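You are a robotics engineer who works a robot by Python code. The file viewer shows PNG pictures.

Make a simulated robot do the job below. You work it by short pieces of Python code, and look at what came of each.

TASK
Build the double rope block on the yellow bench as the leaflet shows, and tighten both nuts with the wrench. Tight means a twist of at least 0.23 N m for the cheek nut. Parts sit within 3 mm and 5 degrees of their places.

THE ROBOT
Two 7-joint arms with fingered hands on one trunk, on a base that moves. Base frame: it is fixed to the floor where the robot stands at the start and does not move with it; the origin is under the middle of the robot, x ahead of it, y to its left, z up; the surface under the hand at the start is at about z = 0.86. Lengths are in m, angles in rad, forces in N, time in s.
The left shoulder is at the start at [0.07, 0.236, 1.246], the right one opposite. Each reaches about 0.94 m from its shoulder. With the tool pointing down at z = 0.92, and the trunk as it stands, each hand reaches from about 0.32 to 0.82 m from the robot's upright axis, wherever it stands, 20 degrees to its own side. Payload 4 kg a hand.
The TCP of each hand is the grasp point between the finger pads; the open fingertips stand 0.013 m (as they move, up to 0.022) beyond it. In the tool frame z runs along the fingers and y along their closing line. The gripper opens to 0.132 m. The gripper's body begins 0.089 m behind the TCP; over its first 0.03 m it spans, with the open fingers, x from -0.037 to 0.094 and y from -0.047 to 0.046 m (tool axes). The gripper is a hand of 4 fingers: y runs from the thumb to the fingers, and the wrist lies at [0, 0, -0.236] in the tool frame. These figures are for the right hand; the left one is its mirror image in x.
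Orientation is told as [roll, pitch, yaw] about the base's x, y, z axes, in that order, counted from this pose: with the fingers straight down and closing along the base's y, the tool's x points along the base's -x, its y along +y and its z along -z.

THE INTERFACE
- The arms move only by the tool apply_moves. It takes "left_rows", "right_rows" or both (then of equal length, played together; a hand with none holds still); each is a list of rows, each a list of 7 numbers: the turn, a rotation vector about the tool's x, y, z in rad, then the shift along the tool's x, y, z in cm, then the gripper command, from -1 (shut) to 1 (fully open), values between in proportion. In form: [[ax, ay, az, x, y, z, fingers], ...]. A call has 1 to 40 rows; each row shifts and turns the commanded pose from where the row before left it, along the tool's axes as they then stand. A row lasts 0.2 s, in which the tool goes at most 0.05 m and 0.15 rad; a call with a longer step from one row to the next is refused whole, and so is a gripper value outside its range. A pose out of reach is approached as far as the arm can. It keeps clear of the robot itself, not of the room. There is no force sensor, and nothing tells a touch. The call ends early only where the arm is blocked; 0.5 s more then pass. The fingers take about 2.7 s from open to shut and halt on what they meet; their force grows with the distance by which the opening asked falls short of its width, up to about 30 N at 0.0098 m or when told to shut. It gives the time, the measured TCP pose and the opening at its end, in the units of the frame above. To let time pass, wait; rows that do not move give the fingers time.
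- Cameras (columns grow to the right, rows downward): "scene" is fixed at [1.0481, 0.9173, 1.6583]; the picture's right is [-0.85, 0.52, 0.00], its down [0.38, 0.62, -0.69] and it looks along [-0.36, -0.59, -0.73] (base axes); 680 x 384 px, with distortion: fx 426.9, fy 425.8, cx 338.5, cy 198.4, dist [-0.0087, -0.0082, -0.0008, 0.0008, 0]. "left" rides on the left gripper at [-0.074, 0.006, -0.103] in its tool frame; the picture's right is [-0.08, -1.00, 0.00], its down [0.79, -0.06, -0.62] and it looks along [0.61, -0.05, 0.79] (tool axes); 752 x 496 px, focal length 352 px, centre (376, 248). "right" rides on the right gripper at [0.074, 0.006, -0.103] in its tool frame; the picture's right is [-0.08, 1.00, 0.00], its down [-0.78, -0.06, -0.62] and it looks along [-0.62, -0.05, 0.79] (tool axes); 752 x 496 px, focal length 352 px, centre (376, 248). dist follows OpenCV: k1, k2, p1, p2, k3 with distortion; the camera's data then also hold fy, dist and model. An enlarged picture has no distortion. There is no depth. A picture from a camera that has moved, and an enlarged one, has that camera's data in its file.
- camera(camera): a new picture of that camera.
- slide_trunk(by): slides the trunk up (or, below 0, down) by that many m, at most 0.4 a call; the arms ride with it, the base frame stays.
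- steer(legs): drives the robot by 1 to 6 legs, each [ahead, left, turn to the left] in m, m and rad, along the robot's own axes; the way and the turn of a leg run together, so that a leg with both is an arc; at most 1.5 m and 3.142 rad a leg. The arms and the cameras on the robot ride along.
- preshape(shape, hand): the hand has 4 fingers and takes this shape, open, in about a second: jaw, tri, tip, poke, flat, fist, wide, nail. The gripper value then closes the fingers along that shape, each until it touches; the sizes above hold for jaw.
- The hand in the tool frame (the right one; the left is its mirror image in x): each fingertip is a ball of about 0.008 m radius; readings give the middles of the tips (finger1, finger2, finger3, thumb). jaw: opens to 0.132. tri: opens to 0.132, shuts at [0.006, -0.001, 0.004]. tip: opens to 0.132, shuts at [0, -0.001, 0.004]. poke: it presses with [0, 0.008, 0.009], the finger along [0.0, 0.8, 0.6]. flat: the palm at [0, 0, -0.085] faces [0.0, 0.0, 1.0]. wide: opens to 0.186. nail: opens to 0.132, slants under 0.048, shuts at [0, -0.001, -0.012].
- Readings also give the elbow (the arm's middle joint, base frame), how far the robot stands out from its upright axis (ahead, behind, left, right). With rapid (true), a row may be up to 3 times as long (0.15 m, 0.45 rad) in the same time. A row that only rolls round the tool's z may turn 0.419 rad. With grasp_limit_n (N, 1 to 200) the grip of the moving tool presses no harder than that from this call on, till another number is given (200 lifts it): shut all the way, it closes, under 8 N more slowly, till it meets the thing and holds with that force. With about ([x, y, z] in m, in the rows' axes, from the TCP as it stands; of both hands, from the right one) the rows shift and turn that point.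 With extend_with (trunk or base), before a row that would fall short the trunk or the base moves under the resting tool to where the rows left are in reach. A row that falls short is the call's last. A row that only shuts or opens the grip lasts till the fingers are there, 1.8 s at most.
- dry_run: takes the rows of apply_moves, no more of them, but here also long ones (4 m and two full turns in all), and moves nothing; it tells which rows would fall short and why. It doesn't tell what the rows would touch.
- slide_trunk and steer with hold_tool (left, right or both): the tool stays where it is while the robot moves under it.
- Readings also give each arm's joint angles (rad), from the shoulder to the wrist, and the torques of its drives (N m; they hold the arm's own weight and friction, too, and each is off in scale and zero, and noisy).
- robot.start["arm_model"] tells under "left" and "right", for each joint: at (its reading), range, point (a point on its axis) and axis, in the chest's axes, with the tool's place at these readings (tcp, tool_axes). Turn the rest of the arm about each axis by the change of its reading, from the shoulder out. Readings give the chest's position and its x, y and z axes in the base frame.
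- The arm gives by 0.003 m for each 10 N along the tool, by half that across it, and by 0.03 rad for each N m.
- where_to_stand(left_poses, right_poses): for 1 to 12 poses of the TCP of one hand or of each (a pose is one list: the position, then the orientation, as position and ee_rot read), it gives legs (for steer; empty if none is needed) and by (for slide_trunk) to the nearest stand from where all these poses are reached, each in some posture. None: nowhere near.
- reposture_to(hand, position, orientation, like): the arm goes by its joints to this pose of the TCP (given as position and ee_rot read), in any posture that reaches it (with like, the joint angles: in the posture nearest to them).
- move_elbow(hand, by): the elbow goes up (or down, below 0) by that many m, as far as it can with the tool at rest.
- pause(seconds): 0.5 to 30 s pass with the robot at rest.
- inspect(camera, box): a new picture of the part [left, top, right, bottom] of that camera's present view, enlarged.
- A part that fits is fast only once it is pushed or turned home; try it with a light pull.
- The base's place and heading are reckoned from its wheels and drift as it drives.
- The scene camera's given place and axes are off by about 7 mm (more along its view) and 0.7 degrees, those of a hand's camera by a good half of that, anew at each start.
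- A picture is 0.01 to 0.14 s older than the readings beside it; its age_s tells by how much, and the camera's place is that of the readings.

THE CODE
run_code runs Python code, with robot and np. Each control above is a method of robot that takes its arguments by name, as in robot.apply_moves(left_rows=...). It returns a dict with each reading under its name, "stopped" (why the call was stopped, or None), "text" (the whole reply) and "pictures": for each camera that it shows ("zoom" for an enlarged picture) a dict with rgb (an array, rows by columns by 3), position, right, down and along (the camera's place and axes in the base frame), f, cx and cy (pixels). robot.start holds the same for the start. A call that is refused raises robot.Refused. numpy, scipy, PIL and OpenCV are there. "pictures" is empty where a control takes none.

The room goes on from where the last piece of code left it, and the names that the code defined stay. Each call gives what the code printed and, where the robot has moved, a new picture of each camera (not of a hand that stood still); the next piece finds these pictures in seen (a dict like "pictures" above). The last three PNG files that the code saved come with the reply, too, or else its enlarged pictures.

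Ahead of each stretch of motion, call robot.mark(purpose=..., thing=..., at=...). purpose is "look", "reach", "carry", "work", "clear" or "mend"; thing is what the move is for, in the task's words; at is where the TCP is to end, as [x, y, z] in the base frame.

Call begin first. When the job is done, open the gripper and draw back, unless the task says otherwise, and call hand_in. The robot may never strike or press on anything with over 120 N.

Request:
begin()

```text
The code runs in /workdir/runs/start0.
t: 0.0
left_position: [0.3468, 0.4401, 1.1308]
left_ee_rot: [-0.003, 0.002, 0.0]
left_finger_gap: 0.1317
left_shape: jaw
left_fingertips: [[-0.0232, 0.0741, 0.0055], [0.0009, 0.0744, 0.0053], [0.0229, 0.0739, 0.0046], [0.0, -0.0763, 0.0039]]
left_joint angles: [0.213, 2.272, -0.024, 2.197, -1.292, 0.672, -2.503]
left_joint torques: [5.34, 13.49, 5.79, -6.52, 0.09, -0.04, 0.05]
left_elbow: [0.055, 0.5025, 1.4704]
right_position: [0.5465, 0.0509, 1.1037]
right_ee_rot: [-0.002, 0.002, 0.001]
right_finger_gap: 0.132
right_shape: jaw
right_fingertips: [[0.0226, 0.0749, 0.0053], [0.0003, 0.074, 0.0052], [-0.0238, 0.0741, 0.0044], [0.0002, -0.075, 0.004]]
right_joint angles: [2.107, -0.051, -1.859, 1.243, -1.461, 0.604, 1.248]
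right_joint torques: [20.42, 3.26, 7.94, 0.92, 0.21, -0.05, -0.15]
right_elbow: [0.374, -0.1885, 1.4137]
trunk travel left (down, up): [-0.725, 0.215]
robot x, y, heading: [-0.0018, -0.0008, 0.003]
stands out: [0.599, 0.288, 0.588, 0.294]
chest position: [0.0032, 0.0026, 1.2449]
chest axes: [[1.0, 0.0, -0.0028], [0.0, 1.0, -0.0019], [0.0028, 0.0019, 1.0]]
at 0 s; pictures: scene, right, left
```

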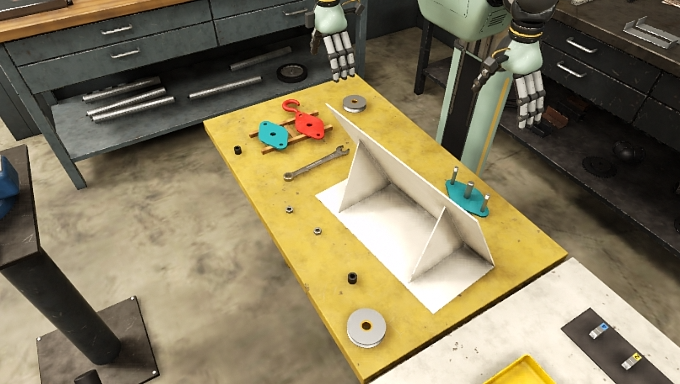

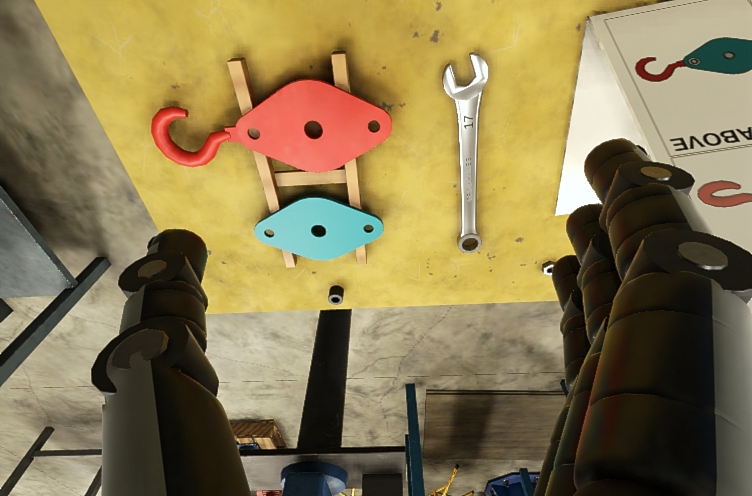

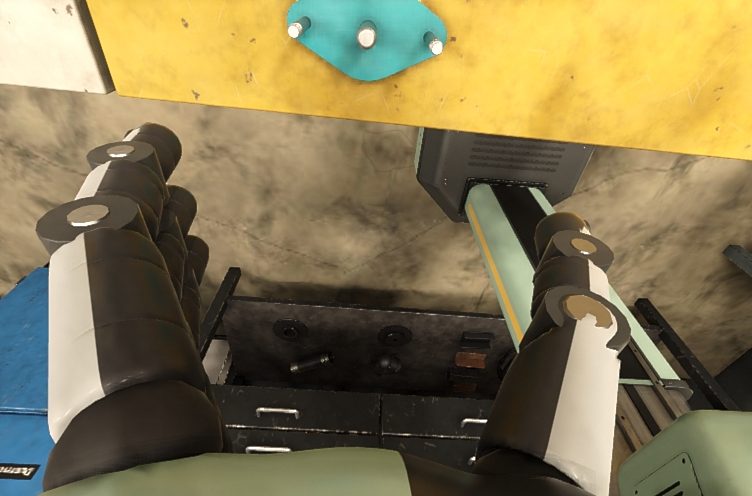

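```python
import numpy as np, cv2, json
from PIL import Image
s=robot.start
print(s.keys())
print(s['arm_model'])
for k,v in s['pictures'].items():
    print(k,{a:(b if a!='rgb' else b.shape) for a,b in v.items()})
r=robot.inspect(camera='scene',box=[200,70,400,200])
Image.fromarray(r['pictures']['zoom']['rgb']).save('a.png')
print(r['text'])
r=robot.inspect(camera='scene',box=[270,180,440,360])
Image.fromarray(r['pictures']['zoom']['rgb']).save('b.png')
r=robot.inspect(camera='scene',box=[420,150,520,230])
Image.fromarray(r['pictures']['zoom']['rgb']).save('c.png')
```

```text
dict_keys(['stopped', 'text', 't', 'left_position', 'left_ee_rot', 'left_finger_gap', 'left_shape', 'left_fingertips', 'left_joint angles', 'left_joint torques', 'left_elbow', 'right_position', 'right_ee_rot', 'right_finger_gap', 'right_shape', 'right_fingertips', 'right_joint angles', 'right_joint torques', 'right_elbow', 'trunk travel left (down, up)', 'robot x, y, heading', 'stands out', 'chest position', 'chest axes', 'pictures', 'arm_model'])
{'left': {'at': [0.21293, 2.27259, -0.02478, 2.19824, -1.29119, 0.6723, -2.5028], 'range': [[-1.15192, 2.96706], [-0.40143, 2.56563], [-2.56563, 2.56563], [0.03491, 2.51327], [-1.46608, 1.46608], [-2.00713, 2.00713], [-3.00197, 3.00197]], 'point': [[0.0665, 0.1599, 0.0008], [0.0665, 0.2332, 0.0009], [0.0521, 0.3126, 0.0668], [0.0492, 0.4985, 0.2266], [0.3089, 0.3963, 0.1866], [0.3384, 0.4357, 0.1255], [0.3387, 0.4358, 0.0705]], 'axis': [[0.0, -1.0, -0.0019], [0.9768, -0.0004, 0.214], [0.1382, -0.7625, -0.632], [0.1392, 0.6468, -0.7499], [-0.4638, -0.6265, -0.6264], [-0.8025, 0.5966, -0.0025], [-0.0048, -0.0023, 1.0]], 'slides': [False, False, False, False, False, False, False], 'tcp': [0.3395, 0.4362, -0.1109], 'tool_axes': [[-1.0, 0.0005, -0.0048], [0.0005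, 1.0, 0.0023], [0.0048, 0.0023, -1.0]]}, 'right': {'at': [2.10679, -0.04992, -1.8586, 1.24285, -1.45997, 0.60423, 1.24808], 'range': [[-1.15192, 2.96706], [-0.40143, 2.56563], [-2.56563, 2.56563], [0.03491, 2.51327], [-1.46608, 1.46608], [-2.00713, 2.00713], [-3.00197, 3.00197]], 'point': [[0.0665, -0.1646, 0.0002], [0.0665, -0.2379, 0.0], [0.1558, -0.2328, 0.0534], [0.3675, -0.1908, 0.1697], [0.4971, 0.0595, 0.1633], [0.5396, 0.0455, 0.0989], [0.5399, 0.0456, 0.0439]], 'axis': [[0.0, -1.0, -0.0019], [0.5132, 0.0016, -0.8583], [0.8572, 0.0489, 0.5126], [-0.5042, 0.282, 0.8162], [0.7778, -0.2624, 0.5711], [0.3172, 0.9483, 0.0038], [0.0046, 0.0024, -1.0]], 'slides': [False, False, False, False, False, False, False], 'tcp': [0.5407, 0.0461, -0.1375], 'tool_axes': [[-1.0, 0.0001, -0.0046], [0.0001, 1.0, 0.0024], [0.0046, 0.0024, -1.0]]}}
scene {'position': array([1.0481, 0.9173, 1.6583]), 'right': array([-0.8533,  0.5214,  0.    ]), 'down': array([ 0.3793,  0.6208, -0.6861]), 'along': array([-0.3577, -0.5855, -0.7275]), 'f': 426.9, 'cx': 338.5, 'cy': 198.4, 'fy': 425.8, 'dist': array([-0.0087, -0.0082, -0.0008,  0.0008,  0.    ]), 'model': 'radial', 'age_s': 0.065, 'rgb': (384, 680, 3)}
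right {'position': array([0.4735, 0.0551, 1.208 ]), 'right': array([ 0.0776,  0.997 , -0.0031]), 'down': array([ 0.7864, -0.0592,  0.615 ]), 'along': array([ 0.6129, -0.0502, -0.7886]), 'f': 352.5, 'cx': 376.0, 'cy': 248.0, 'age_s': 0.039, 'rgb': (496, 752, 3)}
left {'position': array([0.4202, 0.4476, 1.2341]), 'right': array([ 0.0776, -0.997 ,  0.0011]), 'down': array([-0.7851, -0.0604,  0.6165]), 'along': array([-0.6146, -0.0486, -0.7873]), 'f': 352.5, 'cx': 376.0, 'cy': 248.0, 'age_s': 0.046, 'rgb': (496, 752, 3)}
2.95 times; it has an f, cx and cy of its own
at 0 s; pictures: a.png, b.png, c.png
```

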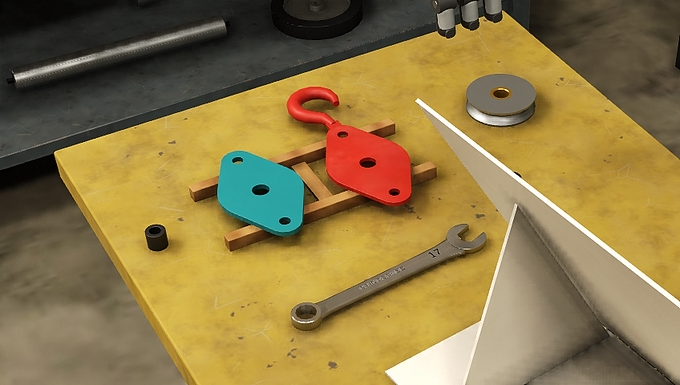

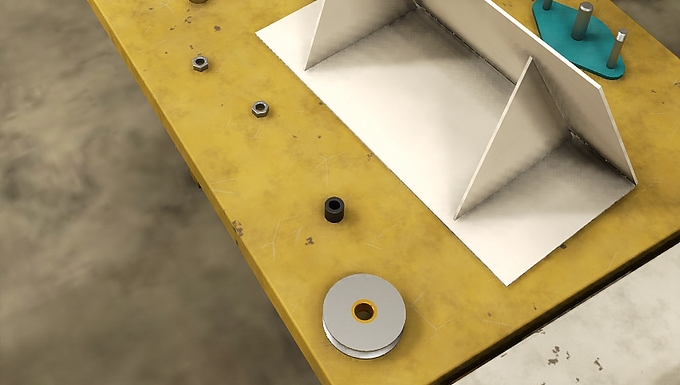

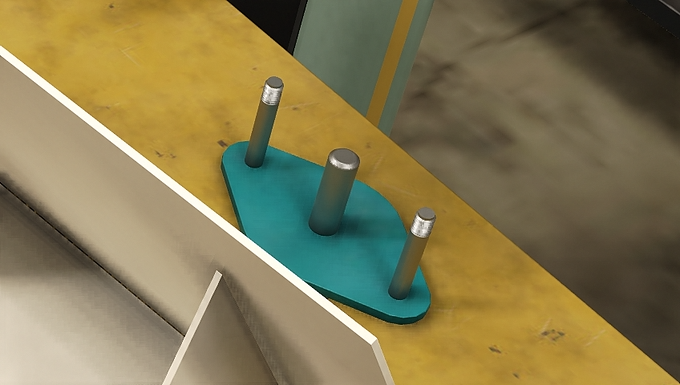

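```python
from scipy.spatial.transform import Rotation as Rot
def ray(p,u,v):
    if 'dist' in p and p.get('dist') is not None:
        K=np.array([[p['f'],0,p['cx']],[0,p.get('fy',p['f']),p['cy']],[0,0,1]])
        x,y=cv2.undistortPoints(np.array([[[u,v]]],float),K,np.array(p['dist'],float))[0,0]
    else:
        x=(u-p['cx'])/p['f'];y=(v-p['cy'])/p.get('fy',p['f'])
    d=np.array(p['along'])+x*np.array(p['right'])+y*np.array(p['down'])
    return np.array(p['position']),d/np.linalg.norm(d)
def bp(p,u,v,z):
    o,d=ray(p,u,v); return o+d*(z-o[2])/d[2]
def proj(p,X):
    X=np.array(X,float)-np.array(p['position'])
    x=X@np.array(p['right']);y=X@np.array(p['down']);z=X@np.array(p['along'])
    x=x/z;y=y/z
    if p.get('dist') is not None:
        k1,k2,p1,p2,k3=p['dist'];r2=x*x+y*y;rad=1+k1*r2+k2*r2**2+k3*r2**3
        x,y=x*rad+2*p1*x*y+p2*(r2+2*x*x),y*rad+p1*(r2+2*y*y)+2*p2*x*y
    return np.stack([p['cx']+p['f']*x,p['cy']+p.get('fy',p['f'])*y],-1)
def tri(rays):
    A=np.zeros((3,3));b=np.zeros(3)
    for o,d in rays:
        M=np.eye(3)-np.outer(d,d);A+=M;b+=M@o
    X=np.linalg.solve(A,b)
    return X,[float(np.linalg.norm(np.cross(X-o,d))) for o,d in rays]
np.set_printoptions(precision=4,suppress=True,linewidth=160)
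P0=robot.start['pictures'];S=P0['scene']
pts={'sheaveR':(354,101),'spacerR':(237,149),'teal':(273,134),'red':(309,124),'wr_ring':(288,176),'wr_open':(343,150),'nut1':(289,209),'nut2':(317,231),'spacerL':(352,277),'sheaveL':(366,326),'axle base':(467,197),'st1':(453,183),'st2':(483,211),
'bench c1':(204,121),'bench c2':(569,256),'bench c3':(362,382),'bench c4':(357,75),'leaf b1':(316,195),'leaf b2':(433,313),'leaf b3':(495,266)}
for k,(u,v) in pts.items(): print(k,bp(S,u,v,0.86))
R0=P0['right'];L0=P0['left']
for k,(u,v) in {'teal':(319,231),'red':(313,129),'wr_ring':(469,243),'spacerR':(336,294),'nut1':(548,267)}.items():
    print(k,bp(R0,u,v,0.86),tri([ray(R0,u,v),ray(S,*pts[k])]))
for k,a,b in [('axle top',(367,37),(470,183)),('st1',(436,46),(456,168)),('st2',(294,31),(487,196))]:
    print(k,tri([ray(L0,*a),ray(S,*b)]))
r=robot.inspect(camera='right',box=[552,0,752,240])
Image.fromarray(r['pictures']['zoom']['rgb'][::-1,::-1]).save('a.png')
r=robot.inspect(camera='left',box=[270,0,470,100])
Image.fromarray(r['pictures']['zoom']['rgb']).save('b.png')
r=robot.inspect(camera='right',box=[130,30,520,320])
Image.fromarray(r['pictures']['zoom']['rgb']).save('c.png')
```

```text
sheaveR [ 0.383  -0.0741  0.86  ]
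spacerR [ 0.8034 -0.0458  0.86  ]
teal [ 0.6845 -0.0547  0.86  ]
red [ 0.5686 -0.0418  0.86  ]
wr_ring [0.7286 0.1323 0.86  ]
wr_open [0.5444 0.1177 0.86  ]
nut1 [0.7809 0.2413 0.86  ]
nut2 [0.7558 0.3399 0.86  ]
spacerL [0.7541 0.4927 0.86  ]
sheaveL [0.7925 0.6046 0.86  ]
axle base [0.3703 0.4434 0.86  ]
st1 [0.3662 0.3856 0.86  ]
st2 [0.3699 0.5005 0.86  ]
bench c1 [ 0.8396 -0.2259  0.86  ]
bench c2 [0.3011 0.7044 0.86  ]
bench c3 [0.8605 0.6926 0.86  ]
bench c4 [ 0.2862 -0.2045  0.86  ]
leaf b1 [0.699  0.2341 0.86  ]
leaf b2 [0.6592 0.6525 0.86  ]
leaf b3 [0.4656 0.6354 0.86  ]
teal [ 0.7128 -0.0337  0.86  ] (array([ 0.6956, -0.0269,  0.8838]), [0.0008883562662008838, 0.0008883562662006933])
red [ 0.5901 -0.0177  0.86  ] (array([ 0.5825, -0.0131,  0.8835]), [0.0004107573595089425, 0.00041075735950887225])
wr_ring [0.7448 0.1483 0.86  ] (array([0.7341, 0.1449, 0.8732]), [0.0003802224561784133, 0.00038022245617848967])
spacerR [ 0.8209 -0.029   0.86  ] (array([ 0.8075, -0.0264,  0.8747]), [0.0012353532044297366, 0.0012353532044297997])
nut1 [0.7922 0.2542 0.86  ] (array([0.7839, 0.249 , 0.8691]), [2.2290821795067345e-05, 2.229082179497899e-05])
axle top (array([0.3818, 0.4497, 0.9216]), [0.0018699679352777005, 0.001869967935277546])
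st1 (array([0.381 , 0.3966, 0.929 ]), [0.002265803372068513, 0.0022658033720685854])
st2 (array([0.3815, 0.5051, 0.925 ]), [0.0012495977668416614, 0.0012495977668418113])
at 0 s; pictures: a.png, b.png, c.png
```

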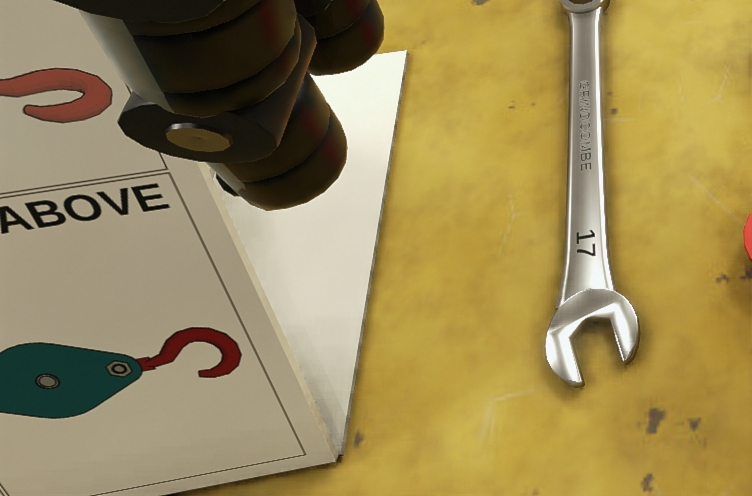

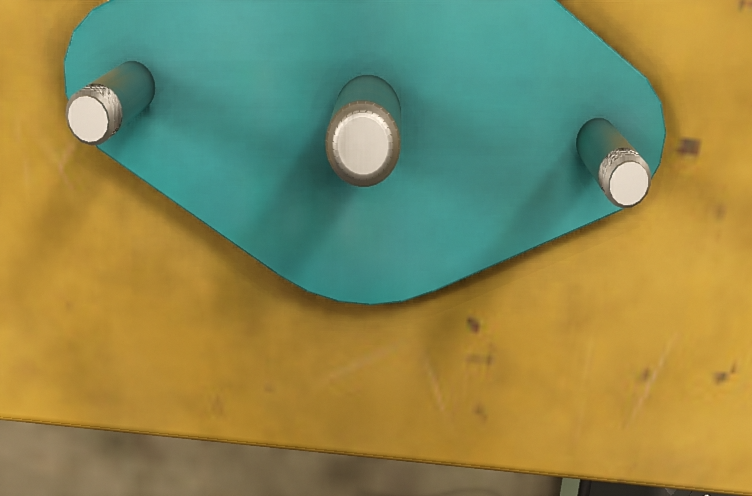

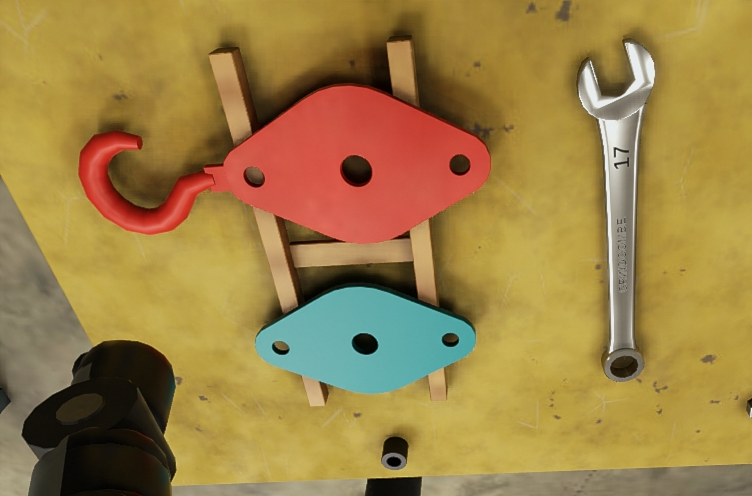

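```python
def zoom(cam,box,name=None,flip=False):
    r=robot.inspect(camera=cam,box=[int(b) for b in box]);p=r['pictures']['zoom']
    if name: Image.fromarray(p['rgb'][::-1,::-1] if flip else p['rgb']).save(name)
    return p
print('front right',bp(R0,589,15,0.866),'back right',bp(R0,556,216,0.866), tri([ray(R0,556,216),ray(S,316,195)]))
for z in [1.0,1.03,1.05,1.08,1.1]:
    print(z,bp(S,326,104,z),bp(S,478,220,z))
for k,(u,v) in pts.items(): print(k,bp(S,u,v,0.867))
za=zoom('scene',[310,80,400,150],'a.png')
zb=zoom('scene',[440,190,530,290],'b.png')
# kinematic model
AM=robot.start['arm_model']
def fk(hand,q):
    m=AM[hand];R=np.eye(3);t=np.zeros(3);pts_=[];axs=[]
    for i in range(7):
        a=np.array(m['axis'][i]);a=a/np.linalg.norm(a);p=np.array(m['point'][i])
        pts_.append(R@p+t);axs.append(R@a)
        Ri=Rot.from_rotvec(a*(q[i]-m['at'][i])).as_matrix()
        t=t+R@(p-Ri@p);R=R@Ri
    return R@np.array(m['tcp'])+t,R@np.array(m['tool_axes']).T,np.array(pts_),np.array(axs)
R_0=np.diag([-1.,1,-1])
def Rrpy(rpy): return Rot.from_euler('xyz',rpy).as_matrix()@R_0
def rpy_of(R): return Rot.from_matrix(R@R_0.T).as_euler('xyz')
for h in ['left','right']:
    p,R,pp,ax=fk(h,robot.start[h+'_joint angles']);print(p+robot.start['chest position'],rpy_of(R),np.linalg.norm(pp[3]-pp[1]),np.linalg.norm(pp[5]-pp[3]))
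Y=-np.pi/2
print(robot.where_to_stand(right_poses=[[0.39,-0.06,0.88,0,0,Y],[0.807,-0.026,0.88,0,0,Y],[0.58,-0.013,0.88,0,0,Y],[0.38,0.45,0.88,0,0,Y],[0.38,0.5,0.95,0,0,Y],[0.65,0.14,0.87,0,0,0]],left_poses=[[0.8,0.61,0.88,0,0,Y],[0.784,0.249,0.875,0,0,Y],[0.38,0.45,0.9,0,0,Y],[0.38,0.396,0.93,0,0,Y]])['text'])
```

```text
front right [0.5135 0.2241 0.866 ] back right [0.7084 0.2428 0.866 ] (array([0.7044, 0.2414, 0.8699]), [0.001512293430143537, 0.0015122934301434782])
1.0 [0.5713 0.0725 1.    ] [0.515  0.5862 1.    ]
1.03 [0.593 0.111 1.03 ] [0.5393 0.6013 1.03  ]
1.05 [0.6075 0.1367 1.05  ] [0.5555 0.6113 1.05  ]
1.08 [0.6292 0.1752 1.08  ] [0.5798 0.6264 1.08  ]
1.1 [0.6437 0.2008 1.1   ] [0.596  0.6365 1.1   ]
sheaveR [ 0.3888 -0.0654  0.867 ]
spacerR [ 0.8055 -0.0374  0.867 ]
teal [ 0.6877 -0.0462  0.867 ]
red [ 0.5728 -0.0334  0.867 ]
wr_ring [0.7315 0.1392 0.867 ]
wr_open [0.5489 0.1247 0.867 ]
nut1 [0.7832 0.2472 0.867 ]
nut2 [0.7583 0.3449 0.867 ]
spacerL [0.7567 0.4964 0.867 ]
sheaveL [0.7948 0.6074 0.867 ]
axle base [0.3763 0.4476 0.867 ]
st1 [0.3722 0.3902 0.867 ]
st2 [0.3758 0.5041 0.867 ]
bench c1 [ 0.8415 -0.2159  0.867 ]
bench c2 [0.3077 0.7062 0.867 ]
bench c3 [0.8622 0.6945 0.867 ]
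bench c4 [ 0.2929 -0.1946  0.867 ]
leaf b1 [0.7021 0.2401 0.867 ]
leaf b2 [0.6626 0.6549 0.867 ]
leaf b3 [0.4707 0.6379 0.867 ]
[0.3431 0.439  1.1343] [ 0.0023 -0.0059  0.0001] 0.34874614453187563 0.31267788577252603
[0.5436 0.0486 1.1072] [ 0.0006 -0.0047  0.0002] 0.3487370068919535 0.3007054239403932
legs: None
by: None
at 0 s; pictures: scene, a.png, b.png
```

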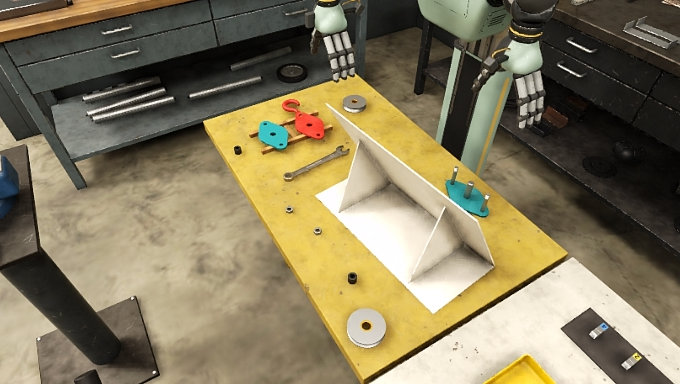

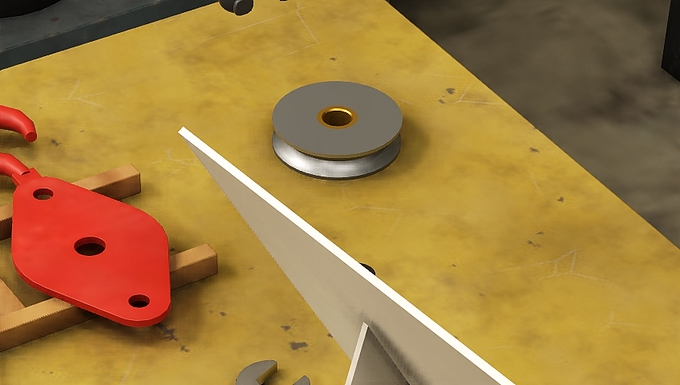

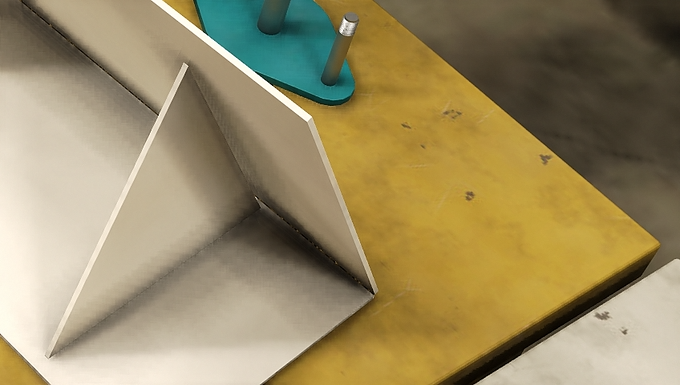

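```python
za=zoom('left',[380,100,720,420],'a.png')
zb=zoom('scene',[400,0,600,200],'b.png')
zc=zoom('scene',[200,150,480,384],'c.png')
for z in [0,0.1,0.2,0.3,0.4]:
    print(z,[bp(L0,u,v,z)[:2] for u,v in [(417,130),(417,170),(458,222),(590,150),(560,200),(470,185),(535,182)]])
print([bp(L0,u,v,0.867) for u,v in [(118,93),(400,124),(750,158)]])
```

```text
0 [array([-0.0055,  0.2683]), array([-0.1568,  0.2456]), array([-0.3783,  0.0384]), array([-0.0297, -0.3731]), array([-0.242 , -0.3473]), array([-0.2037,  0.0299]), array([-0.1715, -0.2185])]
0.1 [array([0.029 , 0.2828]), array([-0.1101,  0.2619]), array([-0.3136,  0.0715]), array([ 0.0068, -0.3066]), array([-0.1883, -0.2829]), array([-0.1532,  0.0637]), array([-0.1236, -0.1646])]
0.2 [array([0.0634, 0.2974]), array([-0.0633,  0.2783]), array([-0.2489,  0.1047]), array([ 0.0432, -0.2401]), array([-0.1347, -0.2185]), array([-0.1026,  0.0976]), array([-0.0756, -0.1106])]
0.3 [array([0.0979, 0.3119]), array([-0.0166,  0.2947]), array([-0.1842,  0.1378]), array([ 0.0797, -0.1736]), array([-0.081, -0.154]), array([-0.0521,  0.1314]), array([-0.0277, -0.0566])]
0.4 [array([0.1324, 0.3264]), array([0.0302, 0.3111]), array([-0.1195,  0.171 ]), array([ 0.1162, -0.1071]), array([-0.0274, -0.0896]), array([-0.0015,  0.1653]), array([ 0.0203, -0.0026])]
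[array([0.3072, 0.6929, 0.867 ]), array([0.2984, 0.4128, 0.867 ]), array([0.2911, 0.0231, 0.867 ])]
at 0 s; pictures: a.png, b.png, c.png
```

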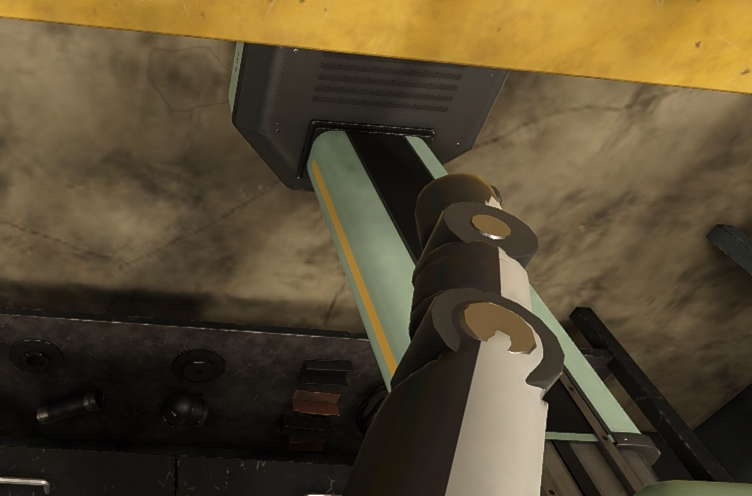

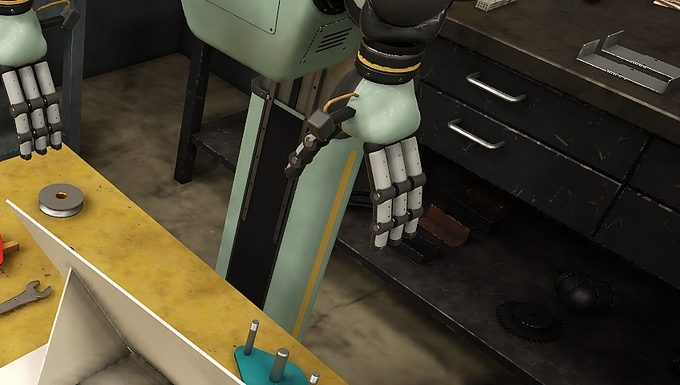

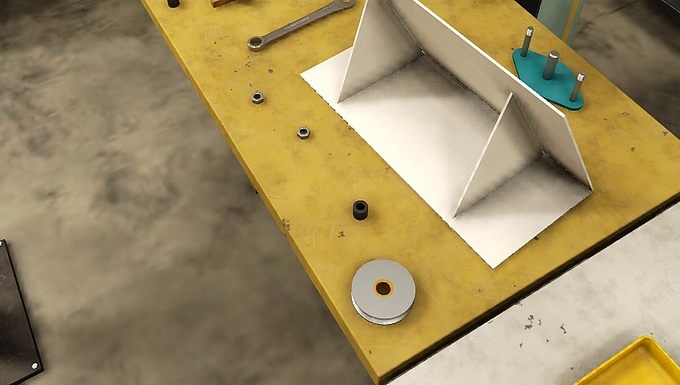

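```python
za=zoom('scene',[250,230,340,320],'a.png')
for z in [0,0.1,0.2,0.4]: print(z,bp(S,293,274,z))
for c in [(0.84,-0.215),(0.8,-0.17),(0.76,-0.13),(0.8,0.65)]:
    print(c,proj(S,[c[0],c[1],0]),proj(S,[c[0],c[1],0.4]))
zb=zoom('left',[0,0,376,248],'b.png')
zc=zoom('right',[0,150,376,496],'c.png')
```

```text
0 [ 0.6592 -0.1189  0.    ]
0.1 [ 0.6826 -0.0565  0.1   ]
0.2 [0.7061 0.006  0.2   ]
0.4 [0.753 0.131 0.4  ]
(0.84, -0.215) [247.9896 276.227 ] [232.0136 219.34  ]
(0.8, -0.17) [260.1238 279.5341] [246.1794 222.8121]
(0.76, -0.13) [271.9369 282.0666] [260.0211 225.4756]
(0.8, 0.65) [359.7867 454.3862] [365.0991 418.798 ]
at 0 s; pictures: a.png, b.png, c.png
```

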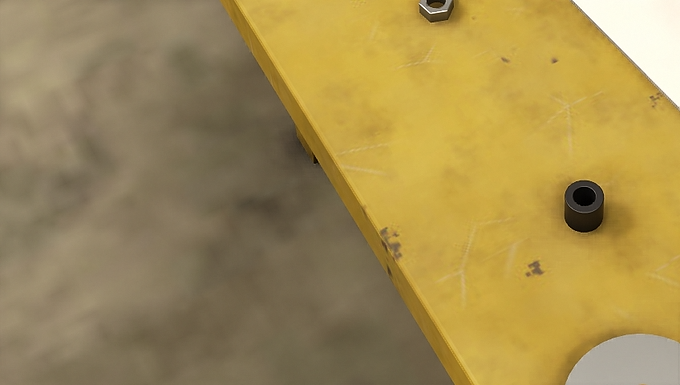

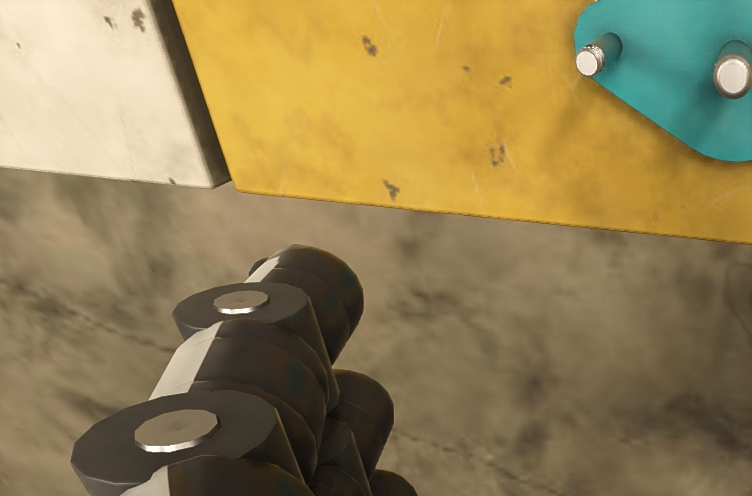

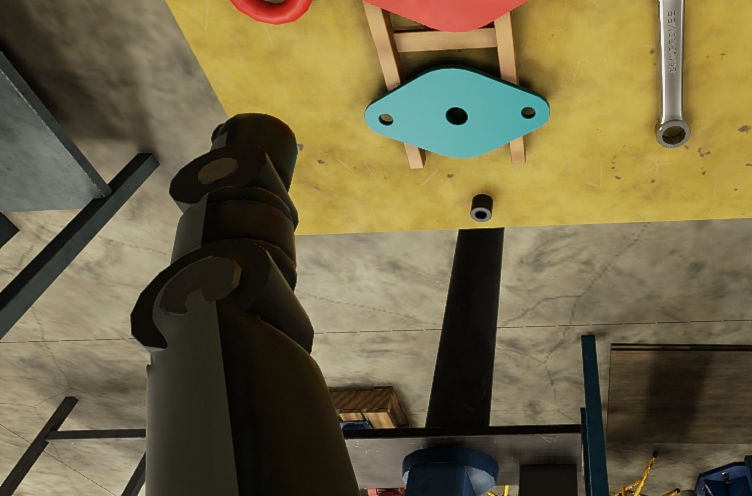

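```python
from scipy.spatial.transform import Slerp
ST=dict(robot.start)
def upd(r):
    global ST
    for k,v in r.items():
        if k not in('pictures','text'): ST[k]=v
    return r
def pose(h): return np.array(ST[h+'_position'],float),Rrpy(ST[h+'_ee_rot'])
def Ry(deg,roll=0,pitch=0): return Rrpy([np.radians(roll),np.radians(pitch),np.radians(deg)])
def rows_from(poses,p0,R0_):
    rows=[];p,R=p0,R0_
    for (p1,R1,g) in poses:
        rv=Rot.from_matrix(R.T@R1).as_rotvec();d=R.T@(np.array(p1)-p)*100
        rows.append([*map(float,rv),*map(float,d),float(g)]);p,R=np.array(p1),R1
    return rows
def lin(p0,R0_,p1,R1,g0,g1,n,rv=None):
    if rv is None: rv=Rot.from_matrix(R1@R0_.T).as_rotvec()
    return [(np.array(p0)+(np.array(p1)-np.array(p0))*t,Rot.from_rotvec(np.array(rv)*t).as_matrix()@R0_,g0+(g1-g0)*t) for t in np.arange(1,n+1)/n]
p,R=pose('left')
ps=lin(p,R,[0.25,0.44,1.15],None,1,1,22,rv=[0,0,np.pi])
r=robot.dry_run(left_rows=rows_from(ps,p,R))
print(r)
```

```text
{'stopped': None, 'text': 'every row is in reach\nleft fingertips at the last pose, as now bent (base frame): [[0.225, 0.365, 1.146], [0.248, 0.365, 1.146], [0.271, 0.365, 1.146], [0.248, 0.515, 1.148]]', 'every row is in reach': '', 'left fingertips at the last pose, as now bent (base frame)': [[0.225, 0.365, 1.146], [0.248, 0.365, 1.146], [0.271, 0.365, 1.146], [0.248, 0.515, 1.148]], 'pictures': {}}
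at 0 s; pictures: scene
```

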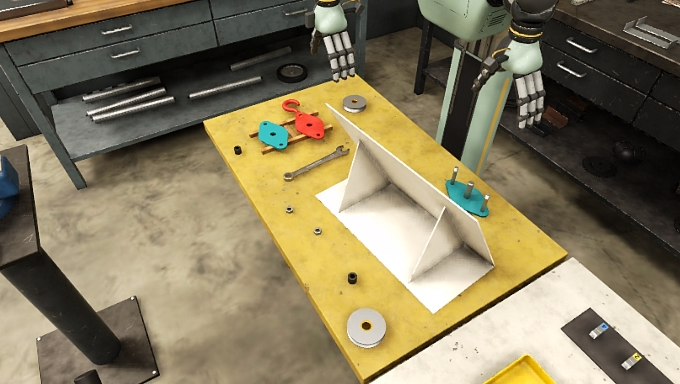

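```python
import time
def dry(h,wps):
    # wps: list of (pos, yawdeg) ; continuous yaw from the present
    p,R=pose(h);y0=np.degrees(ST[h+'_ee_rot'][2]);ps=[]
    for (p1,y1) in wps:
        n=max(1,int(np.ceil(abs(y1-y0)/90)))
        ps+=lin(p,R,p1,None,1,1,n,rv=[0,0,np.radians(y1-y0)]);p,R,y0=ps[-1][0],ps[-1][1],y1
    p,R=pose(h)
    return robot.dry_run(**{h+'_rows':rows_from(ps,p,R)})['text'].split('\n')
t=time.time()
for (bx,by,dz) in [(0.15,0.3,0.0),(0.15,0.3,0.15),(0.1,0.25,0.1),(0.15,0.2,0.1),(0.15,0.4,0.1)]:
    off=np.array([bx,by,dz])
    for h,yaw in [('left',90),('right',90)]:
        o=dry(h,[(np.array([0.38,0.45,1.15])-off,yaw),(np.array([0.38,0.45,0.88])-off,yaw)])
        print(off,h,yaw,[l for l in o if 'fingertips' not in l])
print(time.time()-t)
```

```text
[0.15 0.3  0.  ] left 90 ['left hand would fall short: row 1, 2 (row 1: joint 4 at its end (1 is at the shoulder); short by 0.187 m and 0.925 rad; the last pose is in reach with the trunk moved by 0.1 m; with extend_with the robot looks for a place from which the rows are in reach)']
[0.15 0.3  0.  ] right 90 ['every row is in reach']
[0.15 0.3  0.15] left 90 ['left hand would fall short: row 1, 2 (row 1: joint 4 at its end (1 is at the shoulder); short by 0.232 m and 1.065 rad; another posture of the arm reaches the last pose; with extend_with the robot looks for a place from which the rows are in reach)']
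[0.15 0.3  0.15] right 90 ['every row is in reach']
[0.1  0.25 0.1 ] left 90 ['left hand would fall short: row 1, 2 (row 1: joint 4, 5 at its end (1 is at the shoulder); short by 0.142 m and 0.838 rad; another posture of the arm reaches the last pose; with extend_with the robot looks for a place from which the rows are in reach)']
[0.1  0.25 0.1 ] right 90 ["right hand would fall short: row 1, 2 (row 1: the arm would meet the robot's body; short by 0.019 m and 0.087 rad; the last pose is in reach with the trunk moved by -0.15 m; with extend_with the robot looks for a place from which the rows are in reach)"]
[0.15 0.2  0.1 ] left 90 ['left hand would fall short: row 1, 2 (row 1: joint 4, 5 at its end (1 is at the shoulder); short by 0.141 m and 0.925 rad; another posture of the arm reaches the last pose; with extend_with the robot looks for a place from which the rows are in reach)']
[0.15 0.2  0.1 ] right 90 ["right hand would fall short: row 1, 2 (row 1: the arm would meet the robot's body; short by 0.103 m and 0.419 rad; no clear posture reaches the last pose from here; it does with the base 0.0 m ahead and 0.1 to the left; it does with the tool turned by [0.192, 0.192, 0.0] rad about the base axes; with extend_with the robot looks for a place from which the rows are in reach)"]
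[0.15 0.4  0.1 ] left 90 ['left hand would fall short: row 1, 2 (row 1: joint 4, 5 at its end (1 is at the shoulder); short by 0.292 m and 1.1 rad; another posture of the arm reaches the last pose; with extend_with the robot looks for a place from which the rows are in reach)']
[0.15 0.4  0.1 ] right 90 ['every row is in reach']
4.843612432479858
at 0 s; pictures: scene
```

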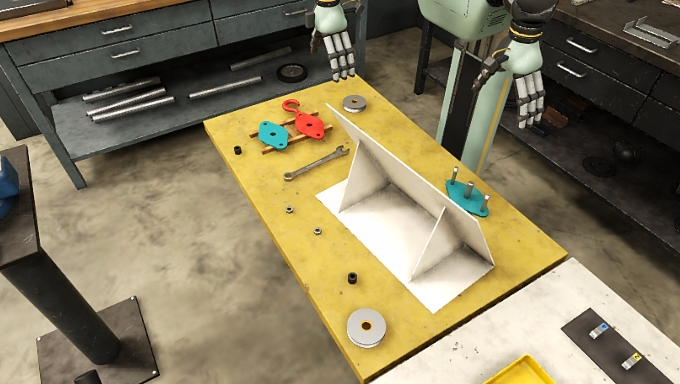

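```python
def code(o):
    s=o[0]
    if 'every row' in s: return ' ok'
    if 'meet' in s: return ' B '
    if 'joint' in s: return ' j'+s.split('joint ')[1][0]
    return ' r '
for h,yaw,via in [('left',90,[0.42,0.3]),('right',90,[0.45,-0.1])]:
  for z in [0.9,0.75,1.05]:
    print(h,'z',z)
    ys=np.arange(-0.1,0.41,0.1) if h=='left' else np.arange(-0.3,0.31,0.1)
    print('     ',ys)
    for x in [0.2,0.25,0.3,0.35]:
        print(x,''.join(code(dry(h,[([via[0],via[1],(1.12+z)/2],yaw),([via[0],y,z],yaw),([x,y,z],yaw)])) for y in ys))
```

```text
left z 0.9
      [-0.1  0.   0.1  0.2  0.3  0.4]
0.2  j1 j1 j1 j1 j4 j4
0.25  j1 j1 j1 j1 j4 j4
0.3  j1 j1 j1 j1 j4 ok
0.35  j1 j1 j1 ok ok ok
left z 0.75
      [-0.1  0.   0.1  0.2  0.3  0.4]
0.2  j1 j1 j1 j1 j1 ok
0.25  j1 j1 j1 j1 j1 ok
0.3  j1 j1 j1 j1 j1 ok
0.35  j1 j1 j1 j1 j1 ok
left z 1.05
      [-0.1  0.   0.1  0.2  0.3  0.4]
0.2  j2 j2 j2 j4 j4 j4
0.25  j2 j2 j2 j4 j4 j4
0.3  j2 j2 j2 j4 j4 ok
0.35  j2 j2 j2 ok ok ok
right z 0.9
      [-0.3 -0.2 -0.1  0.   0.1  0.2  0.3]
0.2  j4 j4 j4 ok ok j2 j2
0.25  j4 j4 j4 ok ok j2 j2
0.3  j4 j4 ok ok ok ok j2
0.35  ok ok ok ok ok ok j2
right z 0.75
      [-0.3 -0.2 -0.1  0.   0.1  0.2  0.3]
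0.2  ok ok ok ok ok B  j2
0.25  ok ok ok ok ok B  j2
0.3  ok ok ok ok ok B  j2
0.35  ok ok ok ok ok B  j2
right z 1.05
      [-0.3 -0.2 -0.1  0.   0.1  0.2  0.3]
0.2  j4 j4 j4 B  B  B  B 
0.25  j4 j4 j4 ok ok B  B 
0.3  j4 j4 j4 ok ok B  B 
0.35  ok ok ok ok ok B  B
at 0 s; pictures: scene
```

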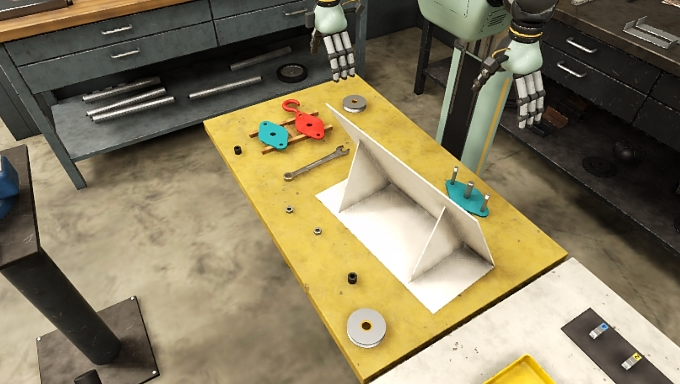

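```python
from scipy.optimize import least_squares
def ik(h,p,R,q0,chest=None,w=0.003,margin=0.03):
    chest=np.array(ST['chest position']) if chest is None else np.array(chest)
    rg=np.array(AM[h]['range']);lo,hi=rg[:,0]+margin,rg[:,1]-margin
    q0=np.clip(q0,lo+1e-6,hi-1e-6)
    def f(q):
        a,b,_,_=fk(h,q)
        return np.r_[a+chest-p,0.3*Rot.from_matrix(b@R.T).as_rotvec(),w*(q-q0)]
    s=least_squares(f,q0,bounds=(lo,hi));e=np.linalg.norm(f(s.x)[:6])
    return s.x,e
rng=np.random.default_rng(0)
def iks(h,p,R,chest=None,n=25):
    rg=np.array(AM[h]['range']);out=[]
    for i in range(n):
        q,e=ik(h,np.array(p),R,rng.uniform(rg[:,0],rg[:,1]),chest,w=0.001)
        if e<0.002: out.append(q)
    return sorted(out,key=lambda q:q[1])
ch=np.array(ST['chest position'])
for dz,p in [(0,[0.27,0.44,1.13]),(0.15,[0.27,0.44,1.13]),(0.15,[0.27,0.44,1.2])]:
    print(dz,p)
    for q in iks('left',p,Ry(180),ch+[0,0,dz],16):
        print(np.round(q,2),fk('left',q)[2][3]+ch+[0,0,dz])
```

```text
0 [0.27, 0.44, 1.13]
[ 2.38 -0.35  1.54  2.39  1.15  0.73  0.93] [0.3012 0.1443 1.4902]
[ 2.14 -0.31  1.3   2.38  1.44  0.69  0.95] [0.3512 0.1571 1.4362]
[ 2.94 -0.23  2.09  2.41  0.42  0.79  0.84] [0.154  0.1816 1.5799]
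[ 0.56  2.22 -0.21  2.38 -1.44  0.69  0.6 ] [-0.0147  0.5155  1.4363]
[ 0.56  2.22 -0.21  2.38 -1.43  0.69  0.6 ] [-0.0149  0.515   1.4368]
[ 0.45  2.54 -0.35  2.4  -1.03  0.74  0.64] [-0.0264  0.4419  1.5102]
0.15 [0.27, 0.44, 1.13]
[ 1.8  -0.21  1.56  2.46  1.44  0.19  0.88] [0.4068 0.1928 1.4745]
[2.72 0.15 2.3  2.48 0.22 0.26 0.79] [0.226  0.3117 1.6983]
[2.77 0.19 2.33 2.48 0.15 0.26 0.79] [0.2126 0.324  1.7015]
[ 0.81  1.89 -0.77  2.46 -1.44  0.19  0.67] [0.0199 0.5719 1.4745]
[ 0.8   1.9  -0.77  2.46 -1.43  0.19  0.67] [0.0199 0.5716 1.4757]
[ 0.36  2.15 -0.57  2.47 -1.06  0.22  0.69] [0.0316 0.5361 1.569 ]
[ 0.11  2.41 -0.58  2.48 -0.69  0.25  0.72] [0.0688 0.4797 1.6451]
0.15 [0.27, 0.44, 1.2]
[ 2.06 -0.27  1.5   2.46  1.31  0.45  0.88] [0.3709 0.1722 1.5598]
[ 1.95 -0.26  1.41  2.46  1.44  0.43  0.88] [0.3868 0.1766 1.5285]
[ 1.95 -0.26  1.41  2.46  1.44  0.43  0.88] [0.3868 0.1766 1.5285]
[ 1.95 -0.26  1.41  2.46  1.44  0.43  0.88] [0.3868 0.1766 1.5285]
[2.94 0.02 2.28 2.48 0.16 0.51 0.79] [0.1591 0.2677 1.7315]
[ 0.65  2.04 -0.44  2.46 -1.44  0.43  0.67] [0.0041 0.5515 1.5286]
[ 0.45  2.28 -0.45  2.47 -1.11  0.46  0.69] [0.0003 0.5073 1.6034]
[ 0.28  2.54 -0.52  2.47 -0.76  0.49  0.71] [0.019  0.4458 1.6696]
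[ 0.28  2.54 -0.52  2.47 -0.76  0.49  0.71] [0.019  0.4458 1.6696]
[ 0.28  2.54 -0.52  2.47 -0.76  0.49  0.71] [0.019  0.4458 1.6696]
at 0 s; pictures: none, as the robot has not moved
```

```python
CAM={}
for h in ['left','right']:
    p,R=pose(h);c=P0[h]
    CAM[h]=(R.T@(c['position']-p),R.T@np.array([c['right'],c['down'],c['along']]).T)
    print(CAM[h])
def campose(h,p,R):
    t,M=CAM[h];W=R@M
    return dict(position=np.array(p)+R@t,right=W[:,0],down=W[:,1],along=W[:,2],f=352.5,cx=376.,cy=248.)
leaf=np.array([[0.5135,0.224,0.867],[0.662,0.233,1.125],[0.615,0.648,1.125],[0.4707,0.638,0.867]])
edge=np.array([[0.29,0.1,0.867],[0.307,0.7,0.867]])
ims=[]
for p,R in [([0.24,0.45,1.15],Ry(180,0,5)),([0.22,0.45,1.13],Ry(185,0,8))]:
    c=campose('left',p,R);im=L0['rgb'].copy()
    cv2.polylines(im,[proj(c,leaf).astype(np.int32)],True,(255,0,0),2)
    cv2.polylines(im,[proj(c,edge).astype(np.int32)],False,(0,0,255),2);ims.append(im)
    print(c['along'])
    p0,R0_=pose('left');rv=Rot.from_matrix(R@R0_.T).as_rotvec()
    mid=(np.array(p)+p0)/2
    print(robot.dry_run(left_rows=rows_from([(mid,Ry(90),1),(p,R,1)],p0,R0_))['text'])
Image.fromarray(np.hstack(ims)).save('a.png')
```

```text
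(array([-0.0732,  0.0072, -0.1035]), array([[-0.0776,  0.7863,  0.613 ],
       [-0.997 , -0.0622, -0.0462],
       [ 0.0017, -0.6147,  0.7887]]))
(array([ 0.0732,  0.0041, -0.1042]), array([[-0.0786, -0.7851, -0.6144],
       [ 0.9969, -0.0612, -0.0492],
       [ 0.0009, -0.6165,  0.7875]]))
[ 0.6794  0.0462 -0.7322]
every row is in reach
left fingertips at the last pose, as now bent (base frame): [[0.215, 0.375, 1.144], [0.238, 0.375, 1.146], [0.261, 0.375, 1.148], [0.238, 0.525, 1.147]]
[ 0.7101  0.1085 -0.6957]
left hand would fall short: row 2 (row 2: joint 4, 5 at its end (1 is at the shoulder); short by 0.007 m and 0.192 rad; the last pose is in reach with the trunk moved by -0.05 m; with extend_with the robot looks for a place from which the rows are in reach)
left fingertips at the last pose, as now bent (base frame): [[0.202, 0.374, 1.122], [0.225, 0.376, 1.126], [0.248, 0.378, 1.129], [0.212, 0.525, 1.127]]
at 0 s; pictures: scene, a.png
```

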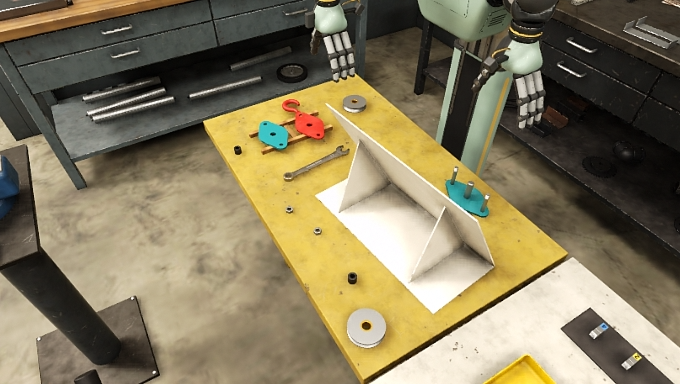

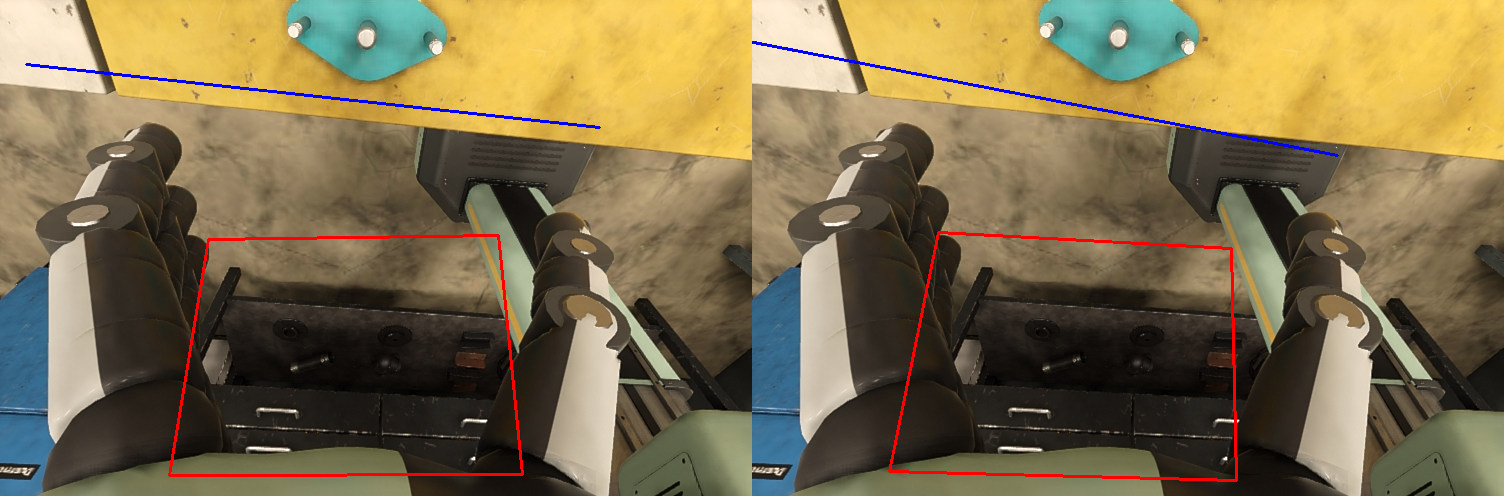

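```python
CMD={h:(*pose(h),1.0) for h in ['left','right']}   # commanded pose and grip
LOG=[]
def show(r):
    for h in ['left','right']:
        print(h,np.array(ST[h+'_position']),np.round(np.degrees(ST[h+'_ee_rot']),2),'gap',ST[h+'_finger_gap'],'q',ST[h+'_joint angles'],'elb',ST[h+'_elbow'])
    print('t',ST['t'],'stopped',r.get('stopped'),'chest',ST['chest position'],'base',ST['robot x, y, heading'])
    if r.get('stopped') or 'short' in r['text']: print(r['text'])
def ease(n,on=True):
    t=np.arange(1,n+1)/n
    return 0.5*t+0.5*(3*t*t-2*t**3) if on else t
p0,R0_=pose('left');p1=np.array([0.245,0.44,1.17])
ps=[(p0+(p1-p0)*t,Ry(180*t,0,8*t),1) for t in np.arange(1,23)/22]
rows=rows_from(ps,p0,R0_)
d=robot.dry_run(left_rows=rows)['text'];print(d)
if 'every row' in d:
    robot.mark(purpose='look',thing='leaflet',at=p1.tolist())
    r=upd(robot.apply_moves(left_rows=rows));show(r)
    L1=robot.camera(camera='left')['pictures']['left']
    zoom('left',[170,200,560,470],'a.png',True)
```

```text
every row is in reach
left fingertips at the last pose, as now bent (base frame): [[0.221, 0.365, 1.162], [0.244, 0.365, 1.166], [0.266, 0.365, 1.169], [0.243, 0.515, 1.167]]
left [0.2424 0.4394 1.1722] [  0.06   7.85 179.91] gap 0.1317 q [0.824, 2.438, -0.312, 2.45, -1.323, 0.805, 0.541] elb [-0.0986, 0.4665, 1.4393]
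right [0.5464 0.0511 1.1051] [-0.11  0.11  0.06] gap 0.132 q [2.107, -0.052, -1.861, 1.239, -1.461, 0.606, 1.246] elb [0.3717, -0.1851, 1.4147]
t 5.6 stopped None chest [0.0025, 0.0024, 1.2455] base [-0.0018, -0.0008, 0.003]
at 6 s; pictures: scene, left, a.png
```

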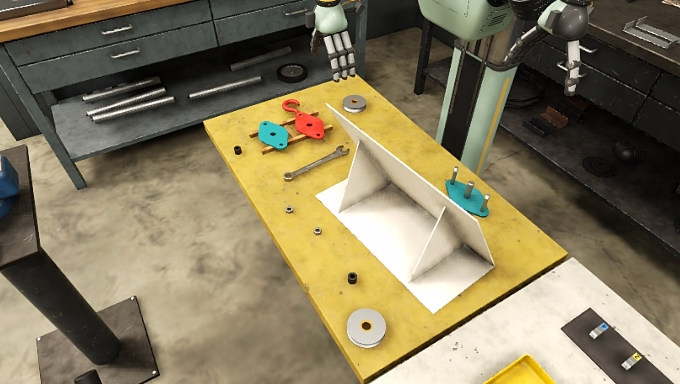

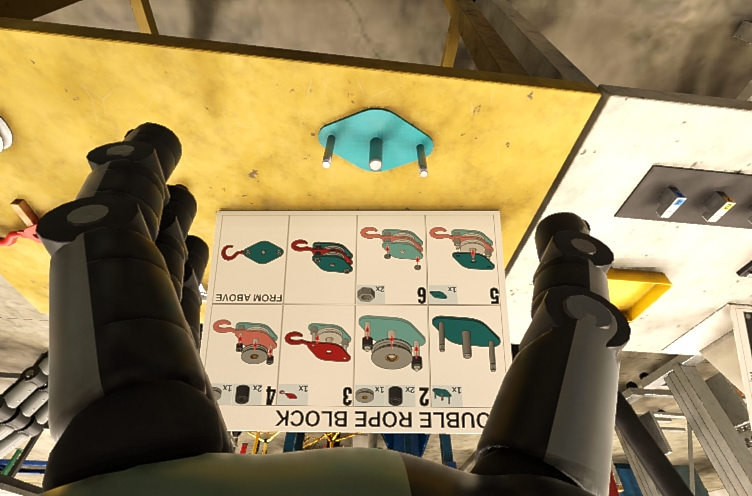

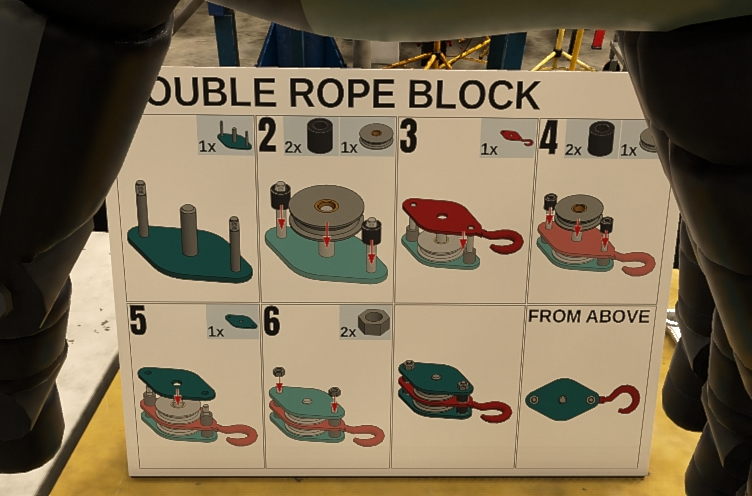

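```python
zoom('left',[205,210,365,310],'a.png',True)
zoom('left',[350,210,510,310],'b.png',True)
zoom('left',[200,300,365,410],'c.png',True)
```

```text
at 6 s; pictures: a.png, b.png, c.png
```

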